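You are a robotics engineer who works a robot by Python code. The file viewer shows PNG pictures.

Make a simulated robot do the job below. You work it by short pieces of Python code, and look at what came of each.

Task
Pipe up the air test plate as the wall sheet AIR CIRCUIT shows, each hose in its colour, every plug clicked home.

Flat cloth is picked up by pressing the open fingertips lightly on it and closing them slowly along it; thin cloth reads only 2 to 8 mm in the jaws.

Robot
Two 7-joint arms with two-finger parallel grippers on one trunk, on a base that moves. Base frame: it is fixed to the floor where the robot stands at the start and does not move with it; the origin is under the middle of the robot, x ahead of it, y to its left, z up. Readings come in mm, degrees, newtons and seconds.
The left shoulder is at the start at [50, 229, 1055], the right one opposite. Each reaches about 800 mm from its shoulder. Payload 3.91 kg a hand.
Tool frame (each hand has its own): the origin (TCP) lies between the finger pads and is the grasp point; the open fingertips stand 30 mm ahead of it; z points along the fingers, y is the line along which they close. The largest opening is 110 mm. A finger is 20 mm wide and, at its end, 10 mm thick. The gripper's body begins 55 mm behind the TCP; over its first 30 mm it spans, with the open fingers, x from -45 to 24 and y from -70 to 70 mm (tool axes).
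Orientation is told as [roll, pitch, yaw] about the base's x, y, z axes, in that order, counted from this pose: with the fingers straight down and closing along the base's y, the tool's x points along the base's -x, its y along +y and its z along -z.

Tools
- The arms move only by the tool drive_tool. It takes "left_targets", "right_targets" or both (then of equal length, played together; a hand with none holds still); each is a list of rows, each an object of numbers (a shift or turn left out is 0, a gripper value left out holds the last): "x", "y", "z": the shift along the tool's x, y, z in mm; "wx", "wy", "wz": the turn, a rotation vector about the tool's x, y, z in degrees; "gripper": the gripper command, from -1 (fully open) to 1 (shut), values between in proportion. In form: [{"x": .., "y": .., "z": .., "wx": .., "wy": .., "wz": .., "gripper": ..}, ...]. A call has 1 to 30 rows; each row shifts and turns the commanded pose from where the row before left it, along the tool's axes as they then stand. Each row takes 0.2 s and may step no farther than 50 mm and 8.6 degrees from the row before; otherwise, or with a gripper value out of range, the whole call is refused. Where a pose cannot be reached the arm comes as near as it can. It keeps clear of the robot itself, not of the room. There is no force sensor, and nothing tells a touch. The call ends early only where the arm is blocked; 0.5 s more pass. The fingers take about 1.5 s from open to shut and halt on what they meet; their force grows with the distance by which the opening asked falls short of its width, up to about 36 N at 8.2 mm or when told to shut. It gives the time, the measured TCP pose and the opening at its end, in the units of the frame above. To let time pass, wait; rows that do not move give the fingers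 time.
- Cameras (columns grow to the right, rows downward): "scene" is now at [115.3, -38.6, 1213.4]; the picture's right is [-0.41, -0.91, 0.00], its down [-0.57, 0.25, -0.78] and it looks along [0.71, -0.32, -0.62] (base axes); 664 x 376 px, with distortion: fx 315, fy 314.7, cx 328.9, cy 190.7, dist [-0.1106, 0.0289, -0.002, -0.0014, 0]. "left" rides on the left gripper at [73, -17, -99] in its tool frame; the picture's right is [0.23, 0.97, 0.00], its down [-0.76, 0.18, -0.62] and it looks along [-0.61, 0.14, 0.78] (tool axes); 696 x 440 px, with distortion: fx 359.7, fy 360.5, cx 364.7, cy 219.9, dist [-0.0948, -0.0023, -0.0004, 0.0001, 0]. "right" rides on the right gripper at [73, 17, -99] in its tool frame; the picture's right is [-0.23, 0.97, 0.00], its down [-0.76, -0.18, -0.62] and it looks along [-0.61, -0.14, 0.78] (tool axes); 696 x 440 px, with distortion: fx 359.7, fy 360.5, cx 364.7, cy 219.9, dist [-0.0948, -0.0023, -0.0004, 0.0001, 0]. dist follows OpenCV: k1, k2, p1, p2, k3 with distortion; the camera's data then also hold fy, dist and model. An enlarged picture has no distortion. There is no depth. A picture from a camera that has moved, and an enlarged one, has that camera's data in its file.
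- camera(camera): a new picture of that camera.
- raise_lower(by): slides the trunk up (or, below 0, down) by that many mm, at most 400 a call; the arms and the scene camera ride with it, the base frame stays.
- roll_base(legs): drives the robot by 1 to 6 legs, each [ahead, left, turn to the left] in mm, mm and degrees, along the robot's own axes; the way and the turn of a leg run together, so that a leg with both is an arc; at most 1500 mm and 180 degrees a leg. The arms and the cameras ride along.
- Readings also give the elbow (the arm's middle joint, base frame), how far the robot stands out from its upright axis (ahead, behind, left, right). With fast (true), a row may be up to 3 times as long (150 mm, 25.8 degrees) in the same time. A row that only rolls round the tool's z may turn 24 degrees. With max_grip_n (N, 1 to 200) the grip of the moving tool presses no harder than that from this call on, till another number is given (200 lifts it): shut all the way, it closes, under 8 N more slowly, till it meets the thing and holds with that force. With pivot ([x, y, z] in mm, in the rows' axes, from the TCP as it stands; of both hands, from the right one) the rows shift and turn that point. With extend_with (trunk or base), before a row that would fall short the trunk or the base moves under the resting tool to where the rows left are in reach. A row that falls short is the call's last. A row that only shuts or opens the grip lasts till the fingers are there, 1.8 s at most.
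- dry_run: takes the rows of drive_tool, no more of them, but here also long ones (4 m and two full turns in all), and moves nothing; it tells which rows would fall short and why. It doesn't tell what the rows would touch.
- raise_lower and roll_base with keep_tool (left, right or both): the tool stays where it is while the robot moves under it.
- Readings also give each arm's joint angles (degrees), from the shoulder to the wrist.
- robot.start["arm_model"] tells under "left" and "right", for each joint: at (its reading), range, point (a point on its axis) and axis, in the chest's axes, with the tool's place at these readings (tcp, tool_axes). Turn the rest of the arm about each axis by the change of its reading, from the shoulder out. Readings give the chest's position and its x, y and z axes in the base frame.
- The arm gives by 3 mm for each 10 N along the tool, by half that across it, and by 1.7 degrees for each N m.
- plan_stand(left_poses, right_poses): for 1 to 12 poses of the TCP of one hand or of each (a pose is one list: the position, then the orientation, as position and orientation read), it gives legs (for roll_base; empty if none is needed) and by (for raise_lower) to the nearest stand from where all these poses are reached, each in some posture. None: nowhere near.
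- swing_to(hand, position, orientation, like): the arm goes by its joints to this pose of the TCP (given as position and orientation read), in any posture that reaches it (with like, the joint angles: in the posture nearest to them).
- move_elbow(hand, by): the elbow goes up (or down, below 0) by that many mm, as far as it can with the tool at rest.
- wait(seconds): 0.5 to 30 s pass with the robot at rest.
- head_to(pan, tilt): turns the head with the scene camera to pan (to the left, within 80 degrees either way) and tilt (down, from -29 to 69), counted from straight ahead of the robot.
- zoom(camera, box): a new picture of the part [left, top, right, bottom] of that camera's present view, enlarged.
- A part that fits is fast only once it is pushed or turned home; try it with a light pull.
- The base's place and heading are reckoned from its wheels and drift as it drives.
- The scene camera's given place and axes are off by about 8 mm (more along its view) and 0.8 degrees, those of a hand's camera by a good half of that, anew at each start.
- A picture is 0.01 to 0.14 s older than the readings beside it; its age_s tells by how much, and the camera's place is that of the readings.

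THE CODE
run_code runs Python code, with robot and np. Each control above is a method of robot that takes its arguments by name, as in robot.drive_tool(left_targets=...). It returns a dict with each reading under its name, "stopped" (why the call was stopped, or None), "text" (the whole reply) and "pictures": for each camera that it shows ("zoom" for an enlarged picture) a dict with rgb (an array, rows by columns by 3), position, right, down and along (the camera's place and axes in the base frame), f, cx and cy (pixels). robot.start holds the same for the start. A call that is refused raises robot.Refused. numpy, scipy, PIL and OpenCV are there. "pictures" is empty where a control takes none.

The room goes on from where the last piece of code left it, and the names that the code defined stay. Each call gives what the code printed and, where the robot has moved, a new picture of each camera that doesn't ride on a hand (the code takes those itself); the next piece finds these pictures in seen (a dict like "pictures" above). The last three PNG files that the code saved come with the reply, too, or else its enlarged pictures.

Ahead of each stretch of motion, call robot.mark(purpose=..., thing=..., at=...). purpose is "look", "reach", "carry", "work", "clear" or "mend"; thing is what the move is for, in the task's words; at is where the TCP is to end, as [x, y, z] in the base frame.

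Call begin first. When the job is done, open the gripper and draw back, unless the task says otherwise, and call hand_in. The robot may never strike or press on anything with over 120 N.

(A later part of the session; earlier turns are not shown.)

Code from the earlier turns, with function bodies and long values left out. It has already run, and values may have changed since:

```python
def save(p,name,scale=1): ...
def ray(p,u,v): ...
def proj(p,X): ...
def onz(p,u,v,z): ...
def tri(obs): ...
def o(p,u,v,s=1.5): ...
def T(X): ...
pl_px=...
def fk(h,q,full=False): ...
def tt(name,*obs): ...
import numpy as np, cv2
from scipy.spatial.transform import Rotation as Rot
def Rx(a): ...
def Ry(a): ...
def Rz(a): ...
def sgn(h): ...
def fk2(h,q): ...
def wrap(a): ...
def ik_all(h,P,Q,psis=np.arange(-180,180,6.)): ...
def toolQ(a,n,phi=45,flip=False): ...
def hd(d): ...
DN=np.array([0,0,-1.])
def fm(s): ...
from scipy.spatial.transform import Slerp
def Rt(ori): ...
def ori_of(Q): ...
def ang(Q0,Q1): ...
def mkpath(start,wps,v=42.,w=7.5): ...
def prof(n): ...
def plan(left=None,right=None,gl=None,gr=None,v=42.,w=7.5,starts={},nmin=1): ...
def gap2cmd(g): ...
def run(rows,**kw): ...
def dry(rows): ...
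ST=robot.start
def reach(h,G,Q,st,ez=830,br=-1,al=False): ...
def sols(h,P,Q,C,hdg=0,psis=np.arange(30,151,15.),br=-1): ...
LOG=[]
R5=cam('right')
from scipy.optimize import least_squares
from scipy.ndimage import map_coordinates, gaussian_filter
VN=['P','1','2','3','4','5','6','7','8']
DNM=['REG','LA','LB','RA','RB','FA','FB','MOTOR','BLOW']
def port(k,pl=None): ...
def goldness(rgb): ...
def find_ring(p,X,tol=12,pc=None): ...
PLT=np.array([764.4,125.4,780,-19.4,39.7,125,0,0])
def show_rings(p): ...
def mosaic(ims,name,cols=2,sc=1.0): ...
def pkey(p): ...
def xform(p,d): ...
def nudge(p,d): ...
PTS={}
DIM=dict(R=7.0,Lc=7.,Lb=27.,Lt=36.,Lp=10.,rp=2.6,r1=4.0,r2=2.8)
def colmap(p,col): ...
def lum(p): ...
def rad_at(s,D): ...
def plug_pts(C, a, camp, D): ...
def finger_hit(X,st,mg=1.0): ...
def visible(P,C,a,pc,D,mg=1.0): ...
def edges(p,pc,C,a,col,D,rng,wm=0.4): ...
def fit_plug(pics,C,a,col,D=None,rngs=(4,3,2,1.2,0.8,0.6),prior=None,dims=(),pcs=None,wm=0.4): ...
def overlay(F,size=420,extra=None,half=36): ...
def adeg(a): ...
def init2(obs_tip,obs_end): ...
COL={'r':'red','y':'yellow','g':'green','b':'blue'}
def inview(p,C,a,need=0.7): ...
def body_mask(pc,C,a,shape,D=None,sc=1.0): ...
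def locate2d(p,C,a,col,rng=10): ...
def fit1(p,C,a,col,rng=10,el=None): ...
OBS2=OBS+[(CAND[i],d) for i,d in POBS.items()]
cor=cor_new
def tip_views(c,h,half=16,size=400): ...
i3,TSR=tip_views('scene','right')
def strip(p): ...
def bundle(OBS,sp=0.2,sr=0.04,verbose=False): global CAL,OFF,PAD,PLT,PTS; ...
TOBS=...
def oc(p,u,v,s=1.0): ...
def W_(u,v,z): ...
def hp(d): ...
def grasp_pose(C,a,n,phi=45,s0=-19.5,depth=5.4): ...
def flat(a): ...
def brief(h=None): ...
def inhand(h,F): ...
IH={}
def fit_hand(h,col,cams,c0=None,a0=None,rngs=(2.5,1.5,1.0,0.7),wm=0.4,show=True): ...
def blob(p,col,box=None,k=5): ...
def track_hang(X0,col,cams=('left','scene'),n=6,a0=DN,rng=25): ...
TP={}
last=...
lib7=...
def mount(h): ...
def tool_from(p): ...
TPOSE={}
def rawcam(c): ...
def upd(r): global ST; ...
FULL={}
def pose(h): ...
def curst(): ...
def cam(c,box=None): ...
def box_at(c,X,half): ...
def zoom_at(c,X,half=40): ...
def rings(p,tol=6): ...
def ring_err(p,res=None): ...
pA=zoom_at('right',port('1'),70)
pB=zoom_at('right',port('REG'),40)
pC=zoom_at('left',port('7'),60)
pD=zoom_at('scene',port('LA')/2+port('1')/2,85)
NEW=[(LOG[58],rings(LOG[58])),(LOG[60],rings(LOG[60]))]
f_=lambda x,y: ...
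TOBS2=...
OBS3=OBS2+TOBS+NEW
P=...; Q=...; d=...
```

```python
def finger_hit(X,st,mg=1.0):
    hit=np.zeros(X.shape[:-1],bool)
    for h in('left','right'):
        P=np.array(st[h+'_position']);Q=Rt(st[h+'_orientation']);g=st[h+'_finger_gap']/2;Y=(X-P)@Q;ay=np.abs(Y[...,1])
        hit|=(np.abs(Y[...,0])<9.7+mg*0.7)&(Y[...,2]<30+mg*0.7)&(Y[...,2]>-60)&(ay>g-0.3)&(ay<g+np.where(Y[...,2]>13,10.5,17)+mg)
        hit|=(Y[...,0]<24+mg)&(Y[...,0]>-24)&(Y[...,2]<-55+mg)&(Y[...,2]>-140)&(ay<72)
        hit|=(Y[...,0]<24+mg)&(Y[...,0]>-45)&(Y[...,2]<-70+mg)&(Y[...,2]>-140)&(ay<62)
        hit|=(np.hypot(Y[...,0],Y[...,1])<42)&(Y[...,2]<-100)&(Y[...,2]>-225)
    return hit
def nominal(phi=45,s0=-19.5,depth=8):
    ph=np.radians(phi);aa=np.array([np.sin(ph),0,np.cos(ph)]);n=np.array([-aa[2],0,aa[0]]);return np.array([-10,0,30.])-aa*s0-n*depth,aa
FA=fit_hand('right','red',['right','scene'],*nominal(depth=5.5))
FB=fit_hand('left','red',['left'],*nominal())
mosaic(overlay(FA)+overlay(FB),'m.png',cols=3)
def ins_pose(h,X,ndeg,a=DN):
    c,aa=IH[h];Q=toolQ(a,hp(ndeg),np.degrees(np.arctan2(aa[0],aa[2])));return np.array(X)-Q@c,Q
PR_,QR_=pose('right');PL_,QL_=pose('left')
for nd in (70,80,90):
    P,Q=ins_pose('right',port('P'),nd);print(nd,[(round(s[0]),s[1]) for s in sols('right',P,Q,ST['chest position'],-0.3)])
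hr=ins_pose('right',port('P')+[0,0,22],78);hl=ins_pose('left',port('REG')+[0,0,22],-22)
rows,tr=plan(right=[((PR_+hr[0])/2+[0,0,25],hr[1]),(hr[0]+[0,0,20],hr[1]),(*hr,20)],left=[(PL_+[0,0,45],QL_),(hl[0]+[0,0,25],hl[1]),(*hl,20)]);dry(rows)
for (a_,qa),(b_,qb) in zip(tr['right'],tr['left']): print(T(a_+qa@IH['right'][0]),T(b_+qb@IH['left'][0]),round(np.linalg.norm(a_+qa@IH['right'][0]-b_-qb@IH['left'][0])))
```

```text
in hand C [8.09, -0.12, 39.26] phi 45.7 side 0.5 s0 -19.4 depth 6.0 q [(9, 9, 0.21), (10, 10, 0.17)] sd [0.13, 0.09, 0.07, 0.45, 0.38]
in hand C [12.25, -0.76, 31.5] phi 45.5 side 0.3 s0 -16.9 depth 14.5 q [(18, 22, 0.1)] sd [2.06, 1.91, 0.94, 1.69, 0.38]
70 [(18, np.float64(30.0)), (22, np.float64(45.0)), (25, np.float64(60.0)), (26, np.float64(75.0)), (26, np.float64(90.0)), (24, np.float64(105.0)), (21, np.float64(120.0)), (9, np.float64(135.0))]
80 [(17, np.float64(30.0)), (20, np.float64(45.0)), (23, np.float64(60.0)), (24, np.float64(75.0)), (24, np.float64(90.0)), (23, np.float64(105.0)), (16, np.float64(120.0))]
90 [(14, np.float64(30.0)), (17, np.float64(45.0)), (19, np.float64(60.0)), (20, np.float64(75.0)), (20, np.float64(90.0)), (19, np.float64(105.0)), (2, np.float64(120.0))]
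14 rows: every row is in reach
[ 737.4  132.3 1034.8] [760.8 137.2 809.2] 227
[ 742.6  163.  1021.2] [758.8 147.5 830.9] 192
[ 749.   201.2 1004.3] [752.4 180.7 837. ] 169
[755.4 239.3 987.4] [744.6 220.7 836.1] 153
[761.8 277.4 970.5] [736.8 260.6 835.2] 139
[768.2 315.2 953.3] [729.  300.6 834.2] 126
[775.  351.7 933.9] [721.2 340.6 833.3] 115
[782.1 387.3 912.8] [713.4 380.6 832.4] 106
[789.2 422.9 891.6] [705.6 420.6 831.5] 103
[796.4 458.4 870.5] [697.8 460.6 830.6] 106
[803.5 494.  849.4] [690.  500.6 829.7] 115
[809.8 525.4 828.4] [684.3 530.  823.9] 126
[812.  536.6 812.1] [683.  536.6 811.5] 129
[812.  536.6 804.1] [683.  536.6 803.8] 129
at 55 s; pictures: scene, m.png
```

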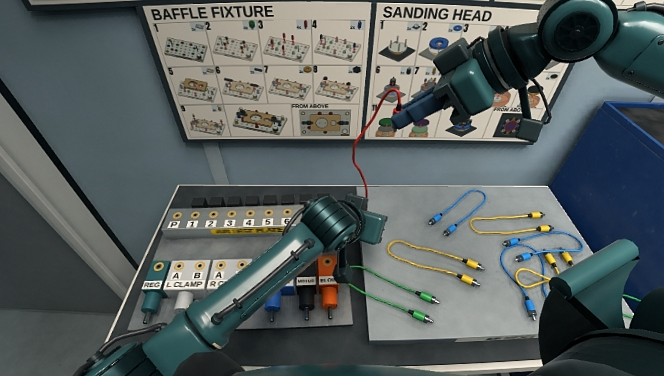

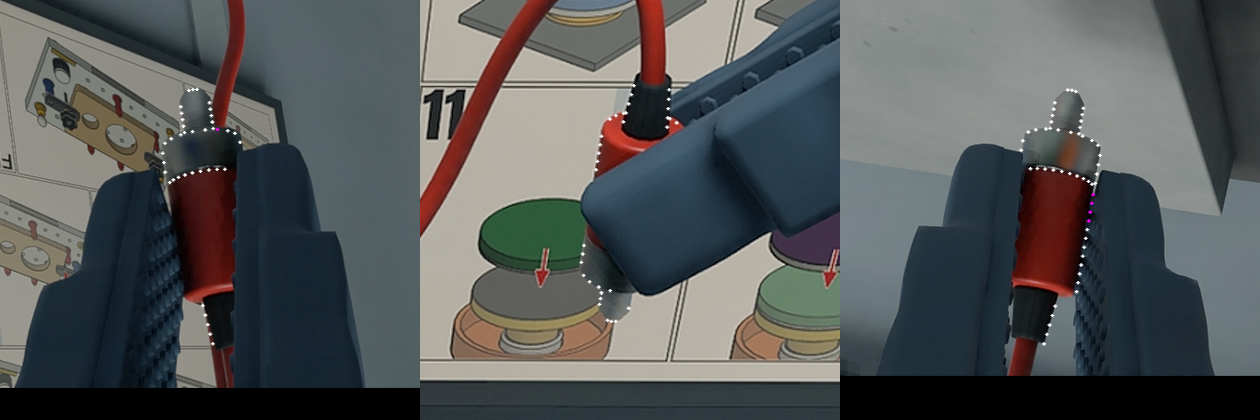

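```python
IH['left']=nominal()
hl=ins_pose('left',port('REG')+[0,0,22],-22)
rows,tr=plan(right=[(PR_*0.35+hr[0]*0.65+[0,0,45],hr[1]),(hr[0]+[0,0,30],hr[1]),(*hr,20)],left=[(PL_+[0,0,45],QL_),(hl[0]+[0,0,25],hl[1]),(*hl,20)],v=38)
robot.mark(purpose='carry',thing='red hose to ports P and REG',at=hr[0].tolist())
r=run(rows);brief()
for h,t in(('right',hr),('left',hl)): P,Q=pose(h);print(h,'err',T(P-t[0]),np.degrees(Rot.from_matrix(Q@t[1].T).as_rotvec()))
FA=fit_hand('right','red',['right','scene']);FB=fit_hand('left','red',['left','scene'])
mosaic(overlay(FA,extra=[port('P')])+overlay(FB,extra=[port('REG')]),'m.png',cols=4)
```

```text
left T [663.3 544.9 837.4] ori [-0.2, -45.1, -42.0] gap 12.2 q [32.3, 48.8, -48.0, 107.9, 53.2, -48.6, 3.4] elb [258.3 704.4 964.5]
right T [809.1 516.1 838.2] ori [-0.2, -45.7, 58.0] gap 12.2 q [77.2, 2.9, -102.6, 49.3, 104.4, -27.3, -21.3] elb [ 651.3  125.4 1069.6]
t 58.6 chest [305.7, 123.3, 1137.8]
right err [1.8 1.4 0.9] [-0.1 -0.1 -0.2]
left err [-0.9  0.7 -0. ] [-0.1  0.  -0.2]
in hand C [9.86, 0.63, 35.85] phi 45.3 side -0.1 s0 -18.2 depth 9.8 q [(10, 18, 0.08), (0, 0, None)] sd [1.63, 1.8, 0.83, 0.39, 1.4]
in hand C [9.59, -0.1, 37.39] phi 47.8 side -0.2 s0 -19.5 depth 7.7 q [(7, 10, 0.1), (9, 9, 0.31)] sd [0.2, 0.14, 0.08, 0.76, 0.3]
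at 59 s; pictures: scene, m.png
```

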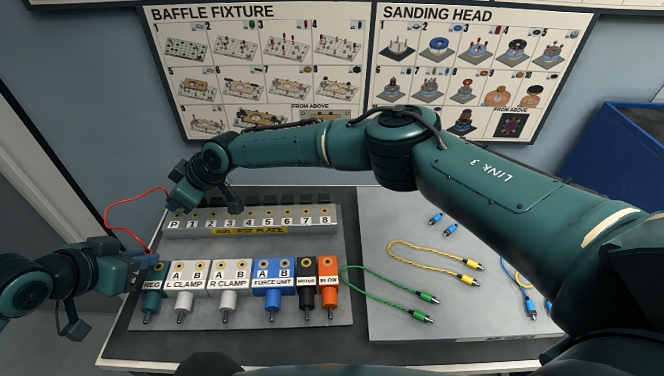

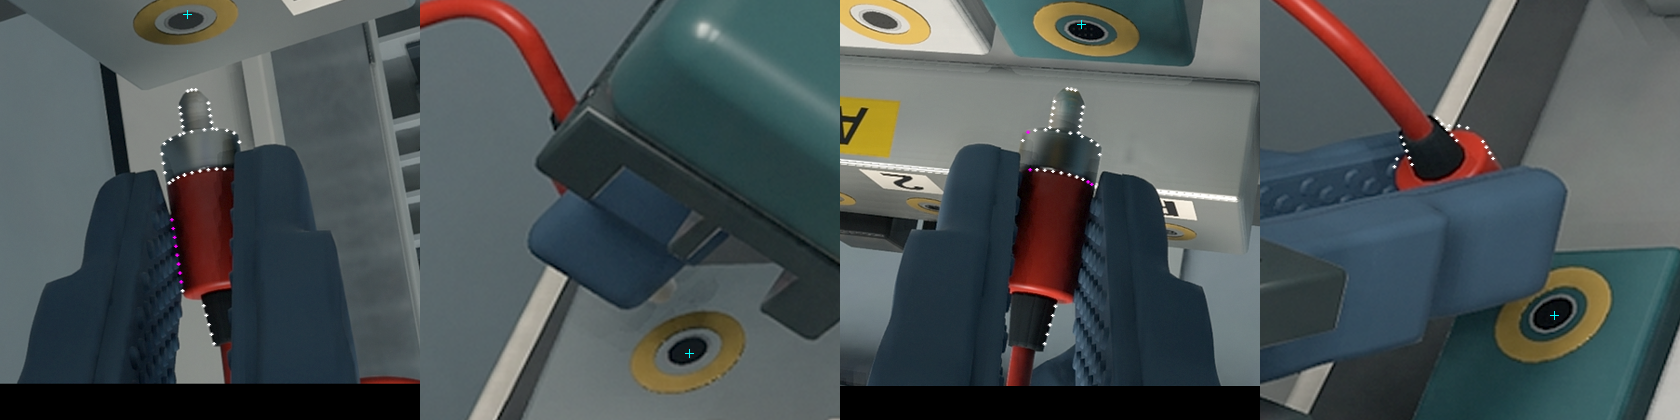

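```python
lib8 = r'''
RING=[9.0,5.2]
def goldmap(p):
    if 'gm' not in p:
        a=p['rgb'].astype(np.float32);R,G,B=a[...,0],a[...,1],a[...,2]
        p['gm']=gaussian_filter(np.clip(np.minimum(G-B,(R-B)*0.8),0,None),0.7)
        hsv=cv2.cvtColor(p['rgb'].astype(np.uint8),cv2.COLOR_RGB2HSV).astype(np.float32)
        p['gk']=gaussian_filter(((hsv[...,0]>14)&(hsv[...,0]<30)&(hsv[...,1]>70)&(hsv[...,2]>45)).astype(np.float32),0.7)
    return p['gm']
def ring_edges(p,pc,rng,skip=()):
    th=np.linspace(0,2*np.pi,32,endpoint=False);e=np.stack([np.cos(th),np.sin(th),0*th],1);tn=np.stack([-np.sin(th),np.cos(th),0*th],1);H,W=p['rgb'].shape[:2];gm=goldmap(p);out=[]
    for k in VN+DNM:
        X=port(k);dist=(X-pc['position'])@pc['along']
        if k in skip or dist<40: continue
        c=proj(pc,X)[0];ppm=pc['f']/dist
        if not(-5*ppm<c[0]<W+5*ppm and -5*ppm<c[1]<H+5*ppm): continue
        got=[]
        for ri,sg in((0,-1),(1,1)):
            P=X+e*RING[ri];uv=proj(pc,P);t=proj(pc,P+tn*.01)-uv;t/=np.linalg.norm(t,axis=1,keepdims=True);n=np.stack([t[:,1],-t[:,0]],1);dn=((proj(pc,P+e*.01)-uv)*n).sum(1)*100;n*=np.sign(dn)[:,None];wd=np.abs(dn)*3.8
            Rp=max(2,rng*ppm);ss=np.arange(-Rp-1,Rp+1.01,.5);cx=[uv[:,1,None]+n[:,1,None]*ss,uv[:,0,None]+n[:,0,None]*ss]
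            G=sg*np.gradient(map_coordinates(gm,cx,order=1,mode='nearest'),.5,axis=1);j=(G*np.exp(-.5*(ss/Rp)**2))[:,1:-1].argmax(1)+1;i=np.arange(32);g0,g1,g2=G[i,j-1],G[i,j],G[i,j+1];den=np.minimum(g0-2*g1+g2,-1e-6)
            s=ss[j]+.5*np.clip(.5*(g0-g2)/den,-1,1);tg=uv+n*s[:,None];ins=tg+n*sg*(wd/2)[:,None]
            ok=(g1>4)&(j>1)&(j<len(ss)-2)&(tg[:,0]>3)&(tg[:,0]<W-4)&(tg[:,1]>3)&(tg[:,1]<H-4)&(wd>2.5)&(map_coordinates(p['gk'],[ins[:,1],ins[:,0]],order=1,mode='nearest')>0.6)
            ok&=~finger_hit(P[:,None]+(pc['position']-P)[:,None]*np.linspace(0.01,0.8,90)[None,:,None],p['st'],1.0).any(1)
            got.append((k,ri,P[ok],e[ok],tg[ok],n[ok],ppm))
        if sum(len(g[2]) for g in got)>=20: out+=got
    return [g for g in out if len(g[2])]
def localize(pics,sp=0.8,sr=0.12,rngs=(2.0,1.0,0.5,0.4),skip=(),fitr=False):
    pc0=[cor(p) for p in pics];x=np.zeros(8)
    for rng in rngs:
        E=[ring_edges(p,nudge(pc,x[:6]),rng,skip) for p,pc in zip(pics,pc0)]
        def f(x):
            res=[x[:3]/sp,x[3:6]/sr,x[6:]/(0.5 if fitr else 0.05)]
            for pc,EE in zip(pc0,E):
                pn=nudge(pc,x[:6])
                for k,ri,P,e,tg,n,ppm in EE: res.append(((proj(pn,P+e*x[6+ri])-tg)*n).sum(1)/0.8)
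            return np.concatenate(res)
        s=least_squares(f,x,loss='cauchy',f_scale=max(1,3*rng),max_nfev=15);x=s.x
    cov=np.linalg.pinv(s.jac.T@s.jac)
    return dict(x=x[:6],dr=x[6:],ports=sorted({g[0] for EE in E for g in EE}),n=len(s.fun),med=float(np.median(np.abs(s.fun))*0.8),cov=cov[:6,:6],pics=pics,E=E)
def loc_hand(h,key=None,skip=(),**kw):
    pics=[cam(h,b) for b in ([0,0,300,190],[198,0,498,190],[396,0,696,190])]
    if key: pics.append(zoom_at(h,port(key)+[0,0,8],30))
    L=localize(pics,skip=skip,**kw);P,Q=tool_from(pics[0]);c=cor(pics[0])['position'];R=Rot.from_rotvec(np.radians(L['x'][3:])).as_matrix()
    L['P']=c+L['x'][:3]+R@(P-c);L['Q']=R@Q;L['P0']=P;L['Q0']=Q
    J=np.c_[np.eye(3),-np.radians(1)*np.cross(np.eye(3),(P+Q@np.array([10,0,40.])-c)).T*-1];sd=np.sqrt(np.diag(J@L['cov']@J.T))
    print(h,'loc: dTCP',T(L['P']-P).round(2).tolist(),'rot',L['x'][3:].round(2).tolist(),'sd',sd.round(2).tolist(),L['ports'],L['n'],round(L['med'],2),L['dr'].round(2).tolist())
    return L
def tip_err(h,key,L):
    c,aa=IH[h];C=L['P']+L['Q']@c;a=L['Q']@aa;tip=C+a*DIM['Lp']
    print(h,key,'tip-port',T(tip-port(key)).round(2).tolist(),'face',round(C[2]-port(key)[2],2),'tilt',(T(a)*57.3)[:2].round(1).tolist());return tip-port(key)
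'''
open('lib8.py','w').write(lib8); exec(lib8)
IH['right']=(np.array([8.09,0,39.26]),nominal(45.7)[1]);IH['left']=nominal(46,-19.5,8)
LR=loc_hand('right','P',fitr=True);tip_err('right','P',LR)
LL=loc_hand('left','REG',fitr=True);tip_err('left','REG',LL)
LS=localize([zoom_at('scene',port('LA'),60),zoom_at('scene',port('1'),60),zoom_at('scene',port('FB'),80)],fitr=True);print(LS['x'].round(2).tolist(),LS['ports'],LS['med'],LS['dr'].round(2).tolist())
mosaic([p['rgb'] for p in LR['pics'][:3]+LL['pics'][:3]],'m.png',cols=3,sc=0.7)
```

```text
right loc: dTCP [-1.14, -1.88, 0.17] rot [-0.07, 0.05, -0.01] sd [0.06, 0.06, 0.05] ['1', '2', 'P', 'REG'] 363 0.18 [0.46, 0.32]
right P tip-port [0.74, -0.53, 14.02] face 23.02 tilt [0.1, -0.1]
left loc: dTCP [-0.82, -0.76, -0.74] rot [-0.07, 0.02, 0.07] sd [0.06, 0.05, 0.04] ['3', '4', '5', 'FA', 'FB', 'LA', 'LB', 'MOTOR', 'P', 'RA', 'RB', 'REG'] 979 0.21 [0.42, 0.31]
left REG tip-port [-2.16, -0.08, 12.4] face 21.39 tilt [-0.9, 0.2]
[-0.69, 0.19, -0.75, -0.02, -0.06, -0.02] ['1', '2', '3', '4', 'BLOW', 'FA', 'FB', 'LA', 'LB', 'MOTOR', 'RA', 'RB', 'REG'] 0.16522111228722028 [0.41, 0.36]
at 59 s; pictures: m.png
```

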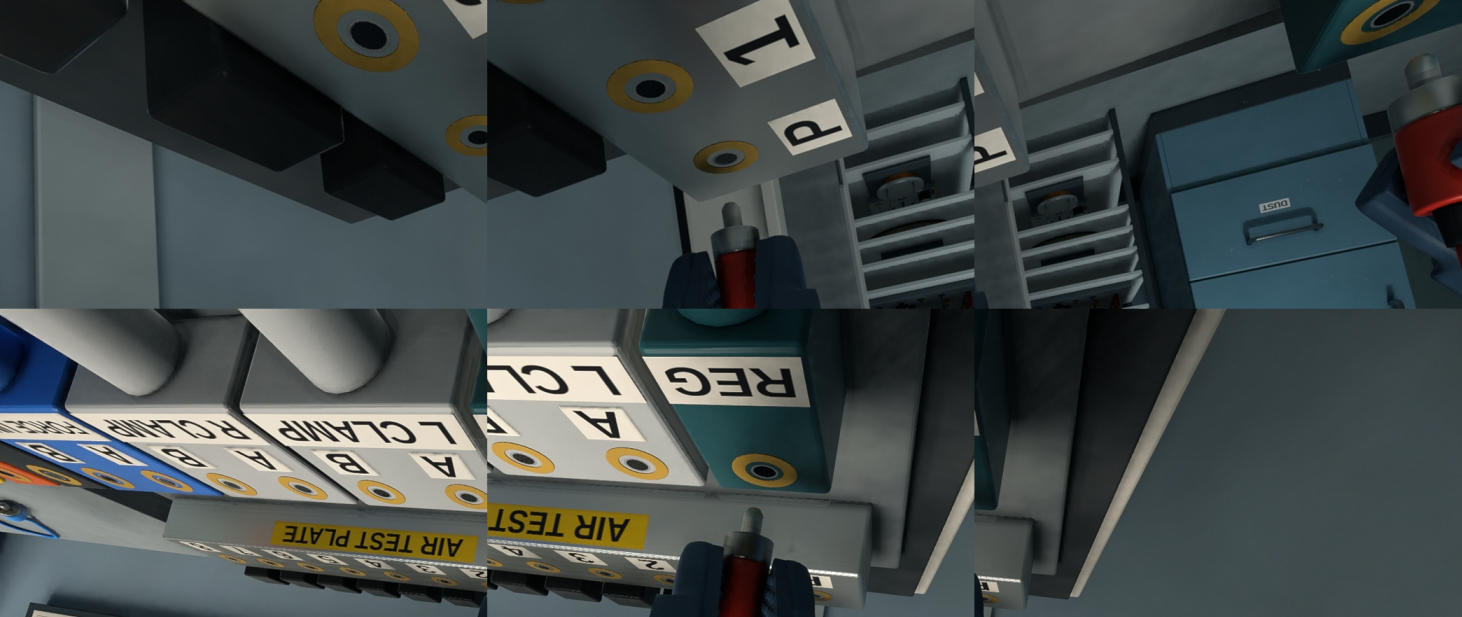

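```python
RING=[9.45,5.52]
def fit_loc(h,col,Ls,dims=(),wm=0.4,rngs=(2,1.2,0.8,0.6),half=30):
    L=Ls[h];P,Q=L['P'],L['Q'];c0,a0=IH[h];C=P+Q@c0;a=Q@a0;pics=[];pcs=[]
    for c,l in Ls.items():
        p=zoom_at(c,C-8*a-l['x'][:3],half);st=dict(p['st'])
        for hh in('left','right'):
            if hh in Ls: st[hh+'_position']=Ls[hh]['P'];st[hh+'_orientation']=ori_of(Ls[hh]['Q'])
        p['st']=st;pics.append(p);pcs.append(nudge(cor(p),l['x']))
    pr=lambda CC,aa:np.array([(Q.T@(CC-19*aa-P))[1]/0.15,(Q.T@aa)[1]*57/0.5])
    F=fit_plug(pics,C,a,col,rngs=rngs,prior=pr,wm=wm,pcs=pcs,dims=dims)
    c=Q.T@(F['C']-P);aa=Q.T@F['a'];n=np.array([-aa[2],0,aa[0]]);d=np.array([-10,0,30.])-c
    print(h,'in hand C',c.round(2).tolist(),'phi',round(np.degrees(np.arctan2(aa[0],aa[2])),1),'side',round(np.degrees(np.arcsin(aa[1])),1),'s0',round(d@aa,1),'depth',round(d@n,1),'q',F['q'],'sd',F['sd'].round(2).tolist(),{k:round(F['D'][k],2) for k in dims})
    F['ih']=(c,aa);return F
FB=fit_loc('left','red',{'left':LL,'right':LR,'scene':LS},dims=('R','Lc','Lb','Lt','Lp','rp'))
mosaic(overlay(FB,size=520,extra=[port('REG')]),'m.png',cols=3)
```

```text
left in hand C [9.58, -0.12, 37.75] phi 46.7 side -0.1 s0 -19.6 depth 7.8 q [(7, 10, 0.05), (21, 21, 0.03), (9, 9, 0.1)] sd [0.06, 0.06, 0.11, 0.22, 0.21, 0.06, 0.11, 0.23, 1.49, 0.19, 0.06] {'R': np.float64(6.83), 'Lc': np.float64(7.42), 'Lb': np.float64(27.4), 'Lt': np.float64(38.63), 'Lp': np.float64(8.92), 'rp': np.float64(2.69)}
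at 59 s; pictures: m.png
```

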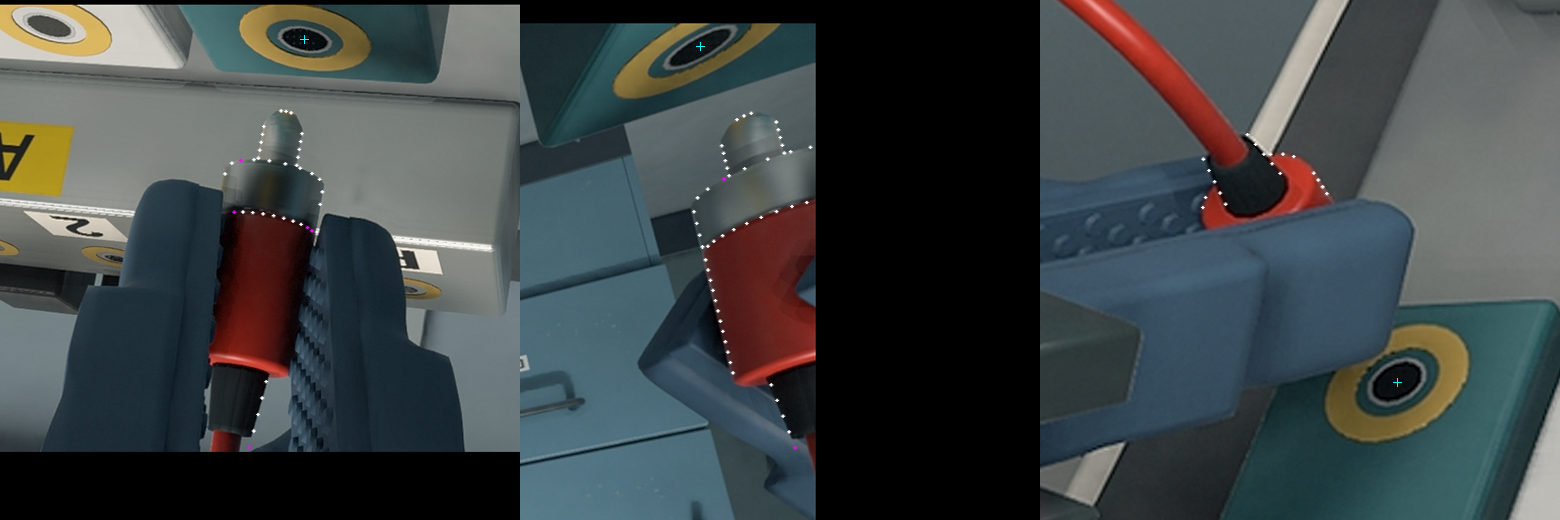

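```python
DIM.update(R=6.85,Lc=7.4,Lb=27.4,Lt=36.2,Lp=8.9,rp=2.68)
IH['left']=FB['ih']
def rel_rows(Ls,tg,v=8,nmin=1):
    kw={h:[(*t,) for t in (tg[h] if isinstance(tg[h],list) else [tg[h]])] for h in tg}
    return plan(**kw,v=v,starts={h:(Ls[h]['P'],Ls[h]['Q']) for h in tg},nmin=nmin)[0]
tg={'right':ins_pose('right',port('P')+[0,0,11],78),'left':ins_pose('left',port('REG')+[0,0,11],-22)}
robot.mark(purpose='carry',thing='red hose plugs to ports P and REG',at=tg['right'][0].tolist())
r=run(rel_rows({'left':LL,'right':LR},tg,v=7))
LR=loc_hand('right','P');tip_err('right','P',LR)
LL=loc_hand('left','REG');tip_err('left','REG',LL)
mosaic([LR['pics'][3]['rgb'],LL['pics'][3]['rgb']],'m.png')
```

```text
right loc: dTCP [0.08, -1.08, -0.14] rot [-0.04, 0.06, -0.11] sd [0.05, 0.07, 0.04] ['1', '2', 'P', 'REG'] 379 0.22 [0.03, 0.03]
right P tip-port [0.3, -1.33, 1.51] face 10.41 tilt [0.1, -0.1]
left loc: dTCP [-1.09, -0.01, 0.1] rot [-0.02, -0.04, -0.03] sd [0.08, 0.08, 0.04] ['3', '4', 'FA', 'FB', 'LA', 'LB', 'MOTOR', 'RA', 'RB', 'REG'] 737 0.14 [-0.0, 0.01]
left REG tip-port [-0.03, -0.27, 1.31] face 10.21 tilt [-0.0, -0.2]
at 60 s; pictures: scene, m.png
```

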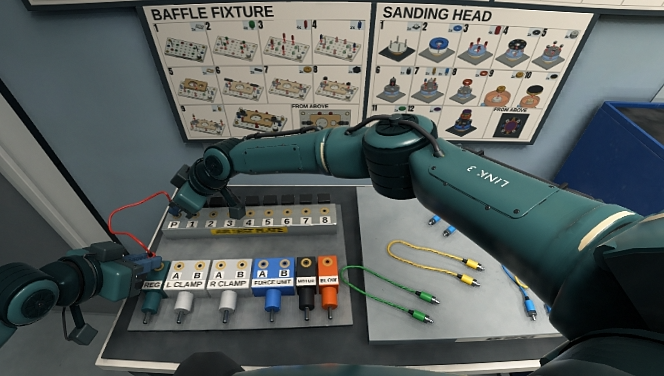

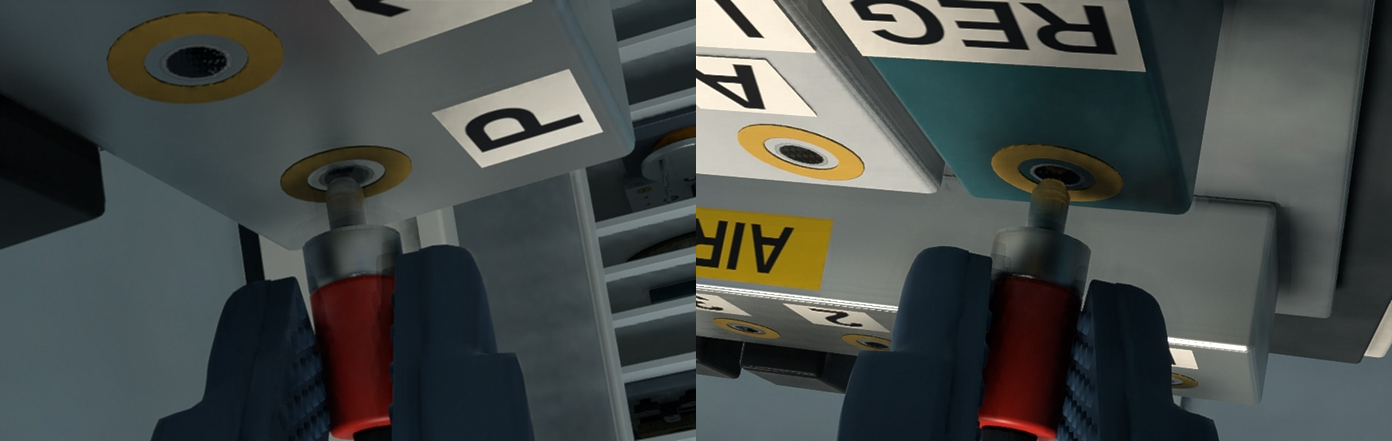

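```python
def push_rows(h,L,key,nd,face,first=None):
    P1,Q1=ins_pose(h,port(key),nd);c,aa=IH[h];f0=(L['P']+L['Q']@c)[2]-port(key)[2]
    zs=[f0 if first is None else first]+list(np.linspace((f0 if first is None else first)-1,face,5))
    rows=[];P0,Q0=L['P'],L['Q']
    for z in zs:
        P=P1+[0,0,z];d=Q0.T@(P-P0);rv=np.degrees(Rot.from_matrix(Q0.T@Q1).as_rotvec());rows.append(dict(zip(('x','y','z','wx','wy','wz'),map(float,np.r_[d,rv]))));P0,Q0=P,Q1
    return rows
robot.mark(purpose='work',thing='press the red hose plugs into P and REG',at=ins_pose('right',port('P'),78)[0].tolist())
r=run({'right_targets':push_rows('right',LR,'P',78,-1.5),'left_targets':push_rows('left',LL,'REG',-22,-1.5)})
LR=loc_hand('right','P',skip=('P','REG'));tip_err('right','P',LR)
LL=loc_hand('left','REG',skip=('P','REG'));tip_err('left','REG',LL)
mosaic([LR['pics'][3]['rgb'],LL['pics'][3]['rgb']],'m.png');print(ST['left_finger_gap'],ST['right_finger_gap'])
```

```text
right loc: dTCP [-1.0, -2.03, 0.07] rot [0.04, 0.21, -0.0] sd [0.1, 0.12, 0.05] ['1', '2'] 249 0.25 [0.02, 0.02]
right P tip-port [-0.1, -0.14, -3.7] face 5.2 tilt [-0.2, 0.6]
left loc: dTCP [-0.93, 1.34, -0.06] rot [0.04, 0.07, 0.11] sd [0.11, 0.13, 0.06] ['3', 'FA', 'LA', 'LB', 'RA', 'RB'] 524 0.13 [-0.03, 0.0]
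left REG tip-port [0.16, -0.01, -3.79] face 5.11 tilt [0.6, -0.2]
12.2 12.3
at 61 s; pictures: scene, m.png
```

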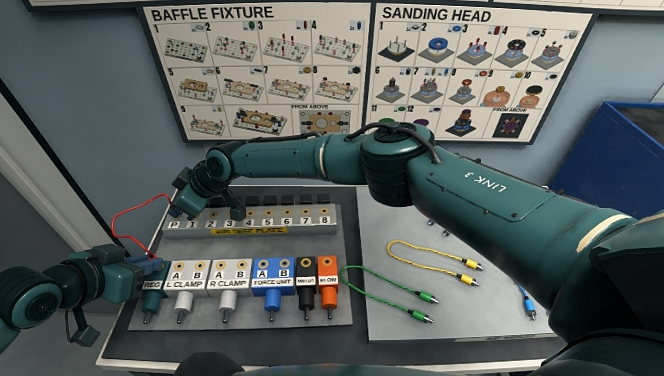

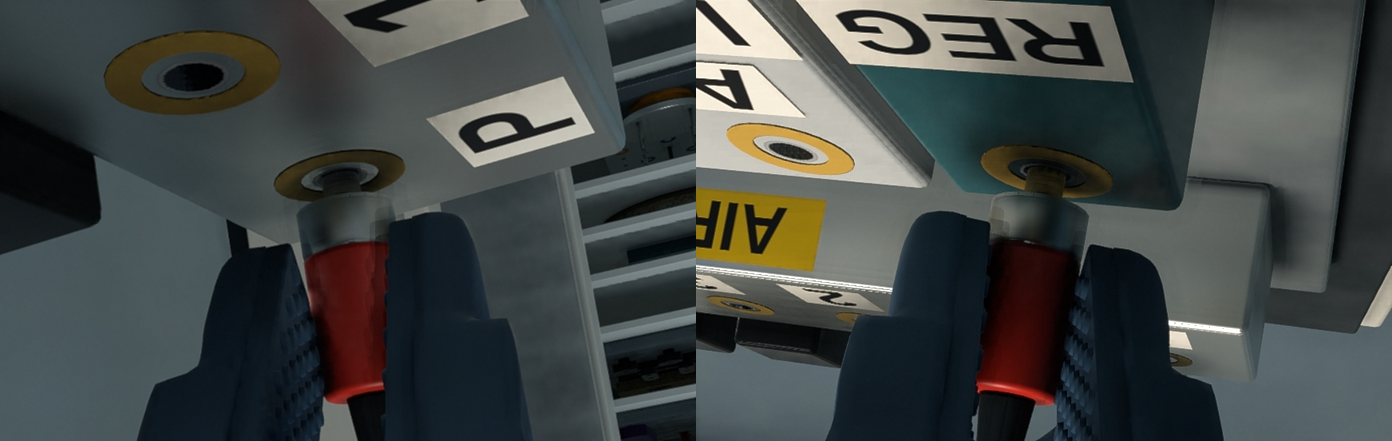

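```python
print(ST['chest position'],T(np.array(ST['left_position'])-ins_pose('left',port('REG'),-22)[0]),T(np.array(ST['right_position'])-ins_pose('right',port('P'),78)[0]))
def shift_rows(Q,d,n):
    v=Q.T@np.array(d,float)/n;return [dict(x=float(v[0]),y=float(v[1]),z=float(v[2])) for i in range(n)]
r=run({'left_targets':shift_rows(LL['Q'],hp(-22)*1.3+DN*4,3)})
LL=loc_hand('left','REG',skip=('P','REG'));tip_err('left','REG',LL)
LR=loc_hand('right','P',skip=('P','REG'));tip_err('right','P',LR)
mosaic([LR['pics'][3]['rgb'],LL['pics'][3]['rgb']],'m.png');print(ST['left_finger_gap'],ST['right_finger_gap'],ST['chest position'])
```

```text
[304.7, 123.4, 1139.5] [0.2 0.1 4.6] [1.1 0.5 4.7]
left loc: dTCP [-0.04, 1.09, 0.37] rot [-0.02, -0.11, 0.07] sd [0.13, 0.15, 0.06] ['3', 'FA', 'LA', 'LB', 'RA', 'RB'] 474 0.15 [-0.03, 0.01]
left REG tip-port [1.27, -0.41, -6.81] face 2.09 tilt [0.8, -0.3]
right loc: dTCP [-1.03, -2.07, -0.09] rot [0.06, 0.14, -0.03] sd [0.1, 0.13, 0.05] ['1', '2'] 264 0.25 [0.03, 0.02]
right P tip-port [-0.12, -0.18, -3.99] face 4.91 tilt [-0.2, 0.6]
12.2 12.3 [304.7, 123.4, 1139.2]
at 62 s; pictures: scene, m.png
```

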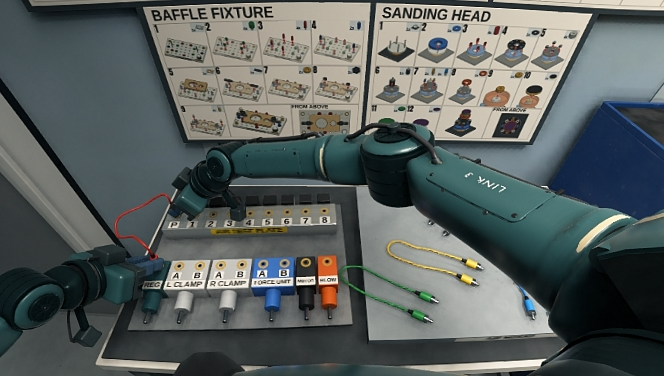

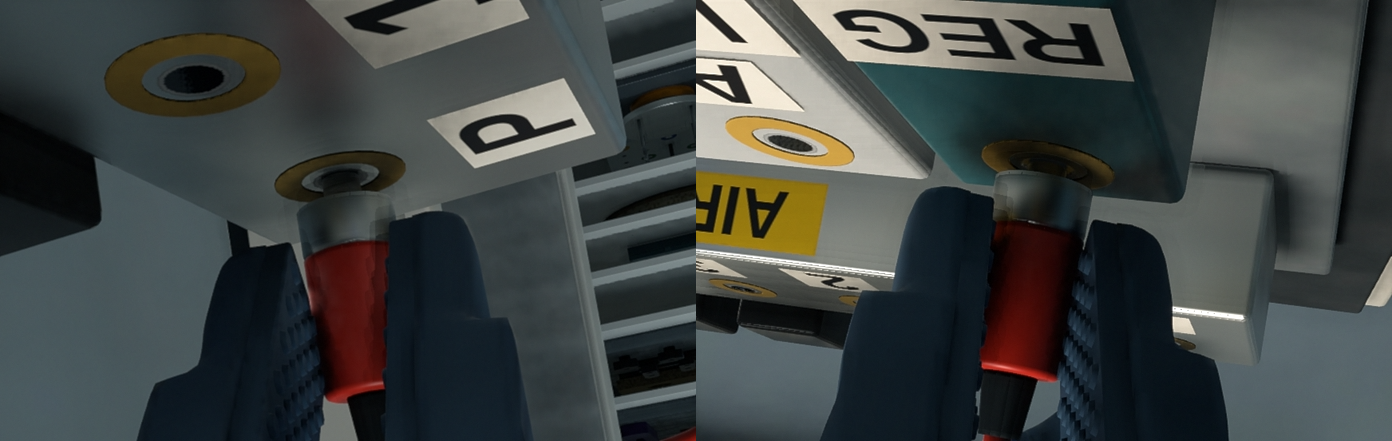

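```python
r=run({'left_targets':shift_rows(LL['Q'],DN*4,4),'right_targets':shift_rows(LR['Q'],hp(78)*0.6+DN*7,4)})
def seat_check(h,key,col,L):
    c0,a0=IH[h];P,Q=L['P'],L['Q'];C=P+Q@c0;a=Q@a0;p=L['pics'][3];st=dict(p['st']);st[h+'_position']=P;st[h+'_orientation']=ori_of(Q);p=dict(p);p['st']=st
    pr=lambda CC,aa:np.r_[(CC+aa*4-port(key))[:2]/0.3,(aa-a)[:2]*57/2]
    F=fit_plug([p],C,a,col,rngs=(1.5,1.0,0.6),prior=pr,pcs=[nudge(cor(p),L['x'])]);print(h,key,'seen face',T(F['C']-port(key)).round(2).tolist(),(T(F['a'])*57.3)[:2],F['q'],'slip',round((F['C']-C)[2],2));return F
LL=loc_hand('left','REG',skip=('P','REG'));tip_err('left','REG',LL);F1=seat_check('left','REG','red',LL)
LR=loc_hand('right','P',skip=('P','REG'));tip_err('right','P',LR);F2=seat_check('right','P','red',LR)
mosaic([LR['pics'][3]['rgb'],LL['pics'][3]['rgb']],'m.png');print(ST['left_finger_gap'],ST['right_finger_gap'],ST['chest position'])
```

```text
left loc: dTCP [-1.68, 0.16, 1.46] rot [-0.04, -0.05, -0.1] sd [0.14, 0.16, 0.06] ['3', 'LA', 'LB', 'RA', 'RB'] 435 0.16 [-0.02, 0.0]
left REG tip-port [1.16, -0.4, -9.31] face -0.41 tilt [0.9, -0.2]
left REG seen face [0.12, -0.07, -0.06] [-2.   0.7] [(7, 10, 0.08)] slip 0.35
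right loc: dTCP [-0.52, -0.69, 1.31] rot [-0.04, 0.07, -0.02] sd [0.11, 0.14, 0.05] ['1', '2'] 232 0.27 [0.01, 0.01]
right P tip-port [-0.07, 0.09, -8.8] face 0.1 tilt [-0.1, 0.7]
right P seen face [-0.09, -0.27, 0.31] [1.4 4.2] [(9, 9, 0.03)] slip 0.21
12.4 12.3 [304.5, 123.7, 1139.0]
at 63 s; pictures: scene, m.png
```

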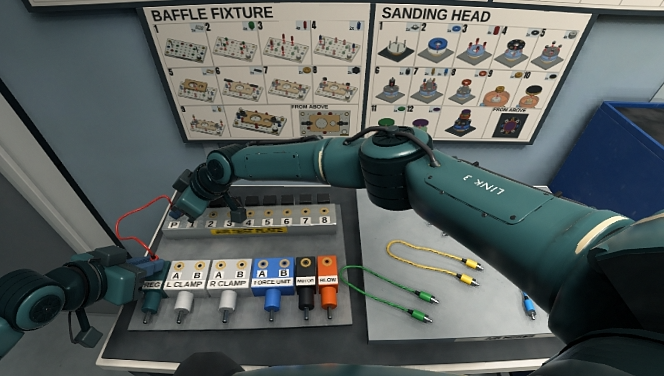

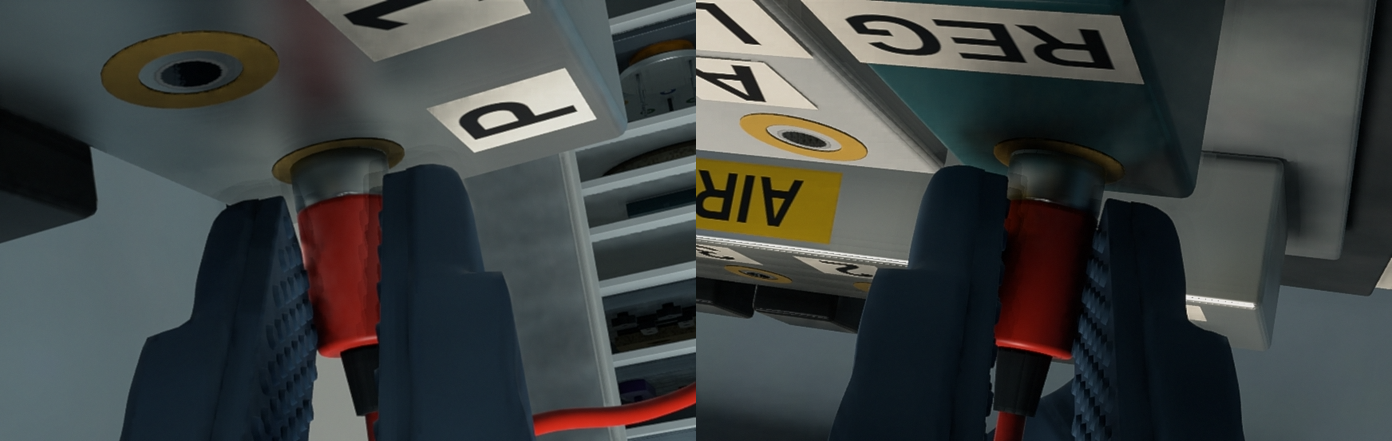

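```python
z0=[{'x':0.0}]
robot.mark(purpose='work',thing='light pull on the red hose plugs',at=ins_pose('right',port('P')+[0,0,2.5],78)[0].tolist())
r=run({'left_targets':z0*2+shift_rows(LL['Q'],-hp(-22)*1.0-DN*12,3),'right_targets':shift_rows(LR['Q'],DN*1.5,1)+z0+shift_rows(LR['Q'],-hp(78)*0.6-DN*12.5,3)})
LL=loc_hand('left','REG',skip=('P','REG'));tip_err('left','REG',LL);F1=seat_check('left','REG','red',LL)
LR=loc_hand('right','P',skip=('P','REG'));tip_err('right','P',LR);F2=seat_check('right','P','red',LR)
mosaic([LR['pics'][3]['rgb'],LL['pics'][3]['rgb']],'m.png');print(ST['left_finger_gap'],ST['right_finger_gap'],ST['chest position'])
```

```text
left loc: dTCP [-1.37, 1.51, 0.07] rot [-0.09, -0.19, 0.08] sd [0.13, 0.15, 0.06] ['3', 'FA', 'LA', 'LB', 'RA', 'RB'] 472 0.16 [-0.03, -0.0]
left REG tip-port [1.03, -0.38, -9.25] face -0.35 tilt [-0.0, -0.2]
left REG seen face [0.05, -0.08, 0.3] [-1.2  0.3] [(8, 10, 0.1)] slip 0.65
right loc: dTCP [-0.6, -2.54, -0.24] rot [0.05, 0.05, -0.07] sd [0.1, 0.14, 0.05] ['1', '2'] 235 0.25 [0.02, 0.01]
right P tip-port [-0.14, -0.1, -8.7] face 0.2 tilt [-0.4, 0.0]
right P seen face [-0.06, -0.15, 0.18] [0.6 2.6] [(9, 9, 0.04)] slip -0.02
12.4 12.3 [307.7, 123.7, 1138.4]
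at 64 s; pictures: scene, m.png
```

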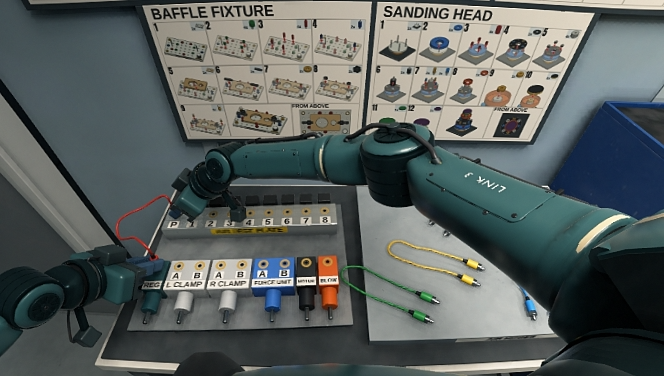

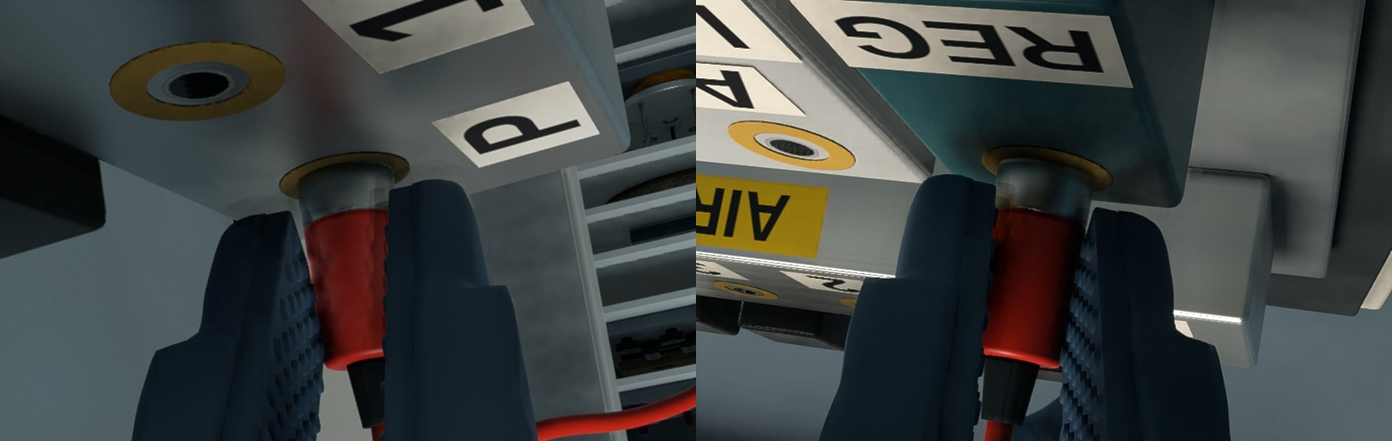

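```python
def cprow(rows_a,rows_b):
    return {k:rows_a.get(k,[])+rows_b.get(k,[]) for k in set(rows_a)|set(rows_b)}
PLUG={k:dict(col=COL[k[0]]) for k in pl_px}
for k,d_ in {'y1a':-123,'y1b':-123.3,'b1a':125.6,'b1b':125.6,'g1a':-121.8,'b3a':171.9,'b3b':171.7,'y2a':-89.4,'y2b':-89.3}.items():
    PLUG[k]['a']=hp(d_);PLUG[k]['C']=PTS[k]+17*hp(d_)
BH=W_(700,110,815);nH=-38
def standby(B=None,nd=None,back=105):
    B=BH if B is None else B;nd=nH if nd is None else nd
    P,Q=grasp_pose(B+17*DN,DN,hp(nd),45,-19.5,8);return P-hp(nd)*back+[0,0,8],Q
d=PLUG['y1a'];Pg,Qg=grasp_pose(d['C'],d['a'],DN)
PR_,QR_=pose('right');PL_,QL_=pose('left');sb=standby()
Qm=Slerp([0,1],Rot.from_matrix([QR_,Qg]))(0.25).as_matrix()
wR=[(PR_-hp(78)*35+[0,0,12],QR_,25),(W_(780,380,900),Qm),(Pg+[0,0,90],Qg),(Pg+[0,0,35],Qg,30)]
wL=[(PL_-hp(-22)*35+[0,0,12],QL_,25),(W_(600,480,870),QL_),sb]
rows,tr=plan(right=wR,left=wL);dry(rows)
for (a_,qa),(b_,qb) in zip(tr['right'],tr['left']): print(T(a_),T(a_+qa@[85,20,-112]),T(a_-190*qa[:,2]),'|',T(b_),T(b_-190*qb[:,2]))
```

```text
19 rows: every row is in reach
[806.2 508.  818.9] [758.3 375.5 836.6] [779.3 374.9 951.8] | [660.6 544.8 816.3] [532.8 596.3 947.1]
[802.3 489.1 826.5] [754.1 356.9 845.6] [775.6 357.3 960.7] | [649.8 549.2 820.3] [522.  600.7 951.1]
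[796.3 460.4 843.5] [747.1 330.6 873.4] [772.  338.9 987.5] | [637.3 548.4 827. ] [509.5 599.9 957.7]
[789.7 427.9 866.4] [739.5 303.6 913.3] [ 770.   324.4 1024.5] | [626.4 537.8 836.3] [498.5 589.3 967. ]
[783.  395.  888.3] [732.7 278.3 951.7] [ 768.9  310.9 1058.1] | [616.9 518.1 848. ] [489.  569.6 978.8]
[775.  358.6 898.3] [725.4 250.6 976.1] [ 767.1  293.7 1076.7] | [608.  497.  859.4] [480.3 548.6 990.2]
[765.8 318.8 896.9] [717.7 220.4 987.3] [ 764.4  272.6 1081.1] | [602.4 474.2 865.9] [475.2 527.  996.8]
[756.5 278.9 894.8] [710.6 191.2 996.6] [ 762.1  251.5 1082.8] | [600.1 449.7 866.9] [474.1 504.7 998. ]
[747.3 239.  892.8] [ 704.2  163.  1004.8] [ 760.3  230.6 1082.1] | [600.2 423.9 864.2] [475.9 481.9 995.6]
[738.  199.  890.7] [ 698.4  135.7 1011.5] [ 759.   209.5 1079.3] | [600.4 398.2 861.5] [477.7 459.  993.3]
[728.8 159.1 888.7] [ 693.2  109.2 1016.8] [ 757.9  188.1 1074.2] | [600.5 372.5 858.9] [479.6 436.1 990.9]
[719.5 119.2 886.6] [ 688.5   83.2 1020.5] [ 756.9  166.2 1066.9] | [600.6 346.7 856.2] [481.6 413.2 988.6]
[710.2  79.2 884.6] [ 684.3   57.7 1022.6] [ 756.1  143.4 1057.5] | [600.7 321.  853.5] [483.7 390.2 986.2]
[701.   39.3 882.6] [ 680.6   32.4 1022.9] [ 755.3  119.5 1046. ] | [600.8 295.2 850.8] [485.8 367.2 983.9]
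[691.7  -0.6 880.5] [ 677.1    7.1 1021.6] [ 754.3   94.5 1032.6] | [600.9 269.5 848.2] [488.  344.1 981.5]
[683.2 -37.5 876.3] [ 674.3  -16.3 1016.5] [ 753.2   70.2 1016.4] | [601.  243.8 845.5] [490.2 320.9 979.2]
[679.5 -53.3 857.8] [673.1 -26.5 997.1] [752.6  59.3 992.3] | [601.1 218.  842.8] [492.5 297.8 976.8]
[679.4 -53.5 834.5] [673.1 -26.6 973.8] [752.6  59.2 968.9] | [601.2 197.4 840.7] [494.4 279.2 974.9]
[679.4 -53.5 822.8] [673.1 -26.6 962.1] [752.6  59.2 957.1] | [601.3 187.1 839.6] [495.4 269.8 974. ]
at 64 s; pictures: scene
```

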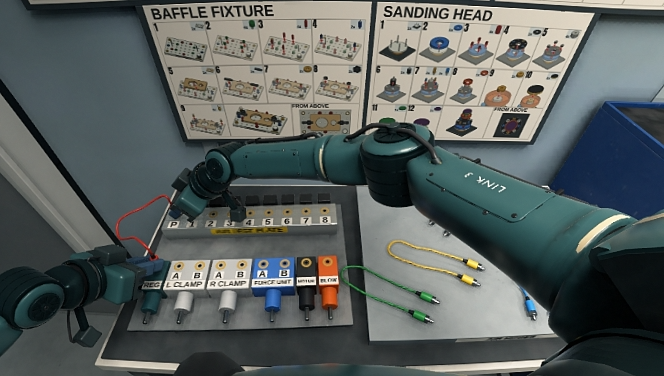

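```python
def leave_and_go(wR,wL,thing,at,gl=50,gr=30):
    robot.mark(purpose='clear',thing='let go of the plugs',at=wR[0][0].tolist())
    rows,tr=plan(right=wR,left=wL,gl=(gap2cmd(gl),0.4),gr=(gap2cmd(gr),0.4))
    op={k:[{'gripper':gap2cmd(25)}] for k in rows}
    r=run(op)
    robot.mark(purpose='reach',thing=thing,at=at.tolist())
    r=run(rows);brief();return r
def look_plug(k,cams=('right','scene'),rng=8):
    d=PLUG[k];pics=[zoom_at(c,d['C']-12*d['a'],40) for c in cams]
    out=[]
    for p in pics:
        C1,s=locate2d(p,d['C'],d['a'],d['col'],rng);out.append((T(C1-d['C']),round(s,2)))
    print(out)
    p=pics[0];C1,s=locate2d(p,d['C'],d['a'],d['col'],rng)
    F=fit_plug([p],C1,d['a'],d['col'],rngs=(2,1.2,0.8),wm=0.15,prior=lambda CC,aa:np.array([((CC-17*aa)[2]-(d['C']-17*d['a'])[2])/0.1,(aa[2]-d['a'][2])*57/0.3]))
    print(k,'hand view',T(F['C']),'was',T(d['C']),adeg(F['a']),F['q']);F['others']=pics[1:];return F
r=leave_and_go(wR,wL,'yellow hose plug',Pg)
F=look_plug('y1a');p=zoom_at('scene',(port('P')+port('REG'))/2+[0,0,30],110)
mosaic(overlay(F)+[p['rgb']],'m.png')
```

```text
left T [598.7 188.6 841.5] ori [0.5, -45.2, -58.3] gap 50.4 q [28.3, 5.9, -71.3, 113.0, 13.0, -72.4, 23.6] elb [355.3 514.7 869.8]
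right T [679.4 -56.5 822.6] ori [0.1, 44.8, 37.2] gap 30.2 q [93.8, 55.8, -130.3, 99.3, 90.5, -97.5, 5.4] elb [ 630.9 -148.8 1139.8]
t 69.5 chest [306.4, 123.2, 1141.2]
[(array([ 0.2, -0.6,  0.1]), 0.94), (array([ 0. ,  0.4, -0. ]), 0.74)]
y1a hand view [661.  -82.2 764.9] was [661.1 -81.7 764.9] [-124.2   -0.1] [(36, 36, 0.06)]
at 69 s; pictures: scene, m.png
```

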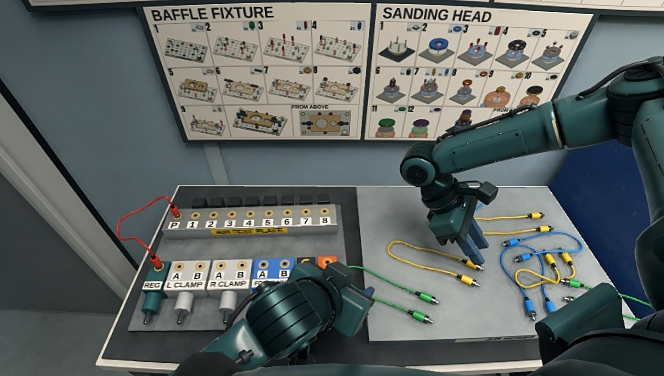

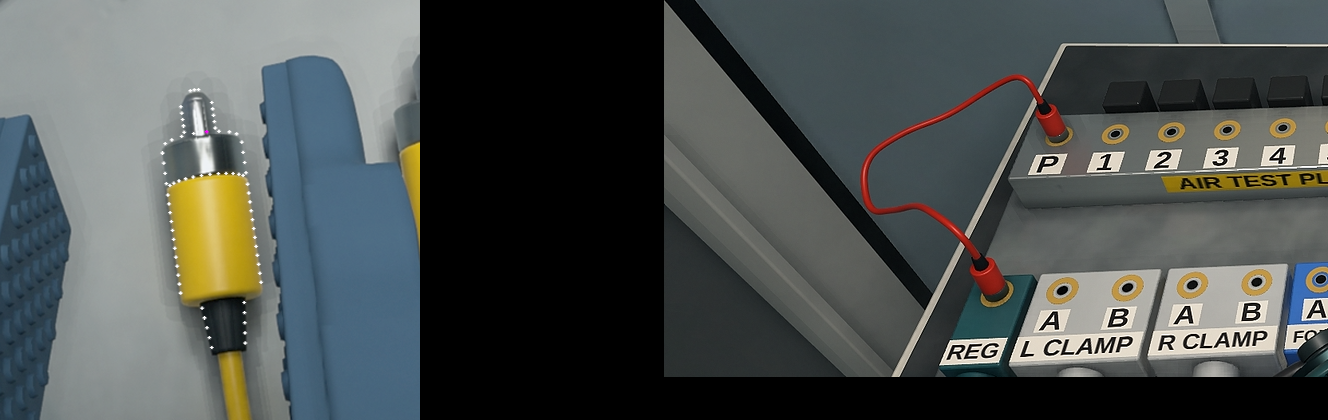

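```python
def grab(F,phi=45,depth=5.6,s0=-19.5):
    C=F['C'].copy();a=F['a']
    Pg,Qg=grasp_pose(C,a,DN,phi,s0,depth);rows,tr=plan(right=[(Pg,Qg)],v=14);rows['right_targets'].append({'gripper':1})
    robot.mark(purpose='reach',thing=F['col']+' hose plug',at=Pg.tolist())
    r=run(rows);P,Q=pose('right');print('gap',ST['right_finger_gap'],'err',T(P-Pg));IH['right']=nominal(phi,s0,depth);return r
def lift(col,xy,nd=60,via=None,ztop=1083,zslow=990,phi=45):
    P,Q=pose('right');Qi=toolQ(DN,hp(nd),phi);Ph=W_(*xy,ztop)
    w=[(P+[0,0,60],Q,28)]+(via or [])+[(W_(*xy,zslow),Qi,36),(W_(*xy,ztop-20),Qi,10),(Ph,Qi,8)]
    rows,tr=plan(right=w,w=7);d=dry(rows)
    if 'every row is in reach' not in d['text']: return None
    robot.mark(purpose='carry',thing=col+' hose',at=Ph.tolist());r=run(rows);brief('right');return r
r=grab(F)
if 11<ST['right_finger_gap']<14:
    r=lift('yellow',(675,60))
    seq=[cam('left') for i in range(6)];mosaic([p['rgb'][40:300,150:550] for p in seq],'m.png',cols=3)
```

```text
gap 12.1 err [-0.7  1.6  1.4]
27 rows: every row is in reach
right T [ 675.   60. 1081.] ori [-0.2, -44.7, 40.3] gap 12.1 q [116.8, 102.0, -94.7, 136.6, 104.9, -64.0, -3.7] elb [ 436.  -278.5 1116. ]
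t 77.1 chest [305.9, 124.1, 1138.9]
at 77 s; pictures: scene, m.png
```

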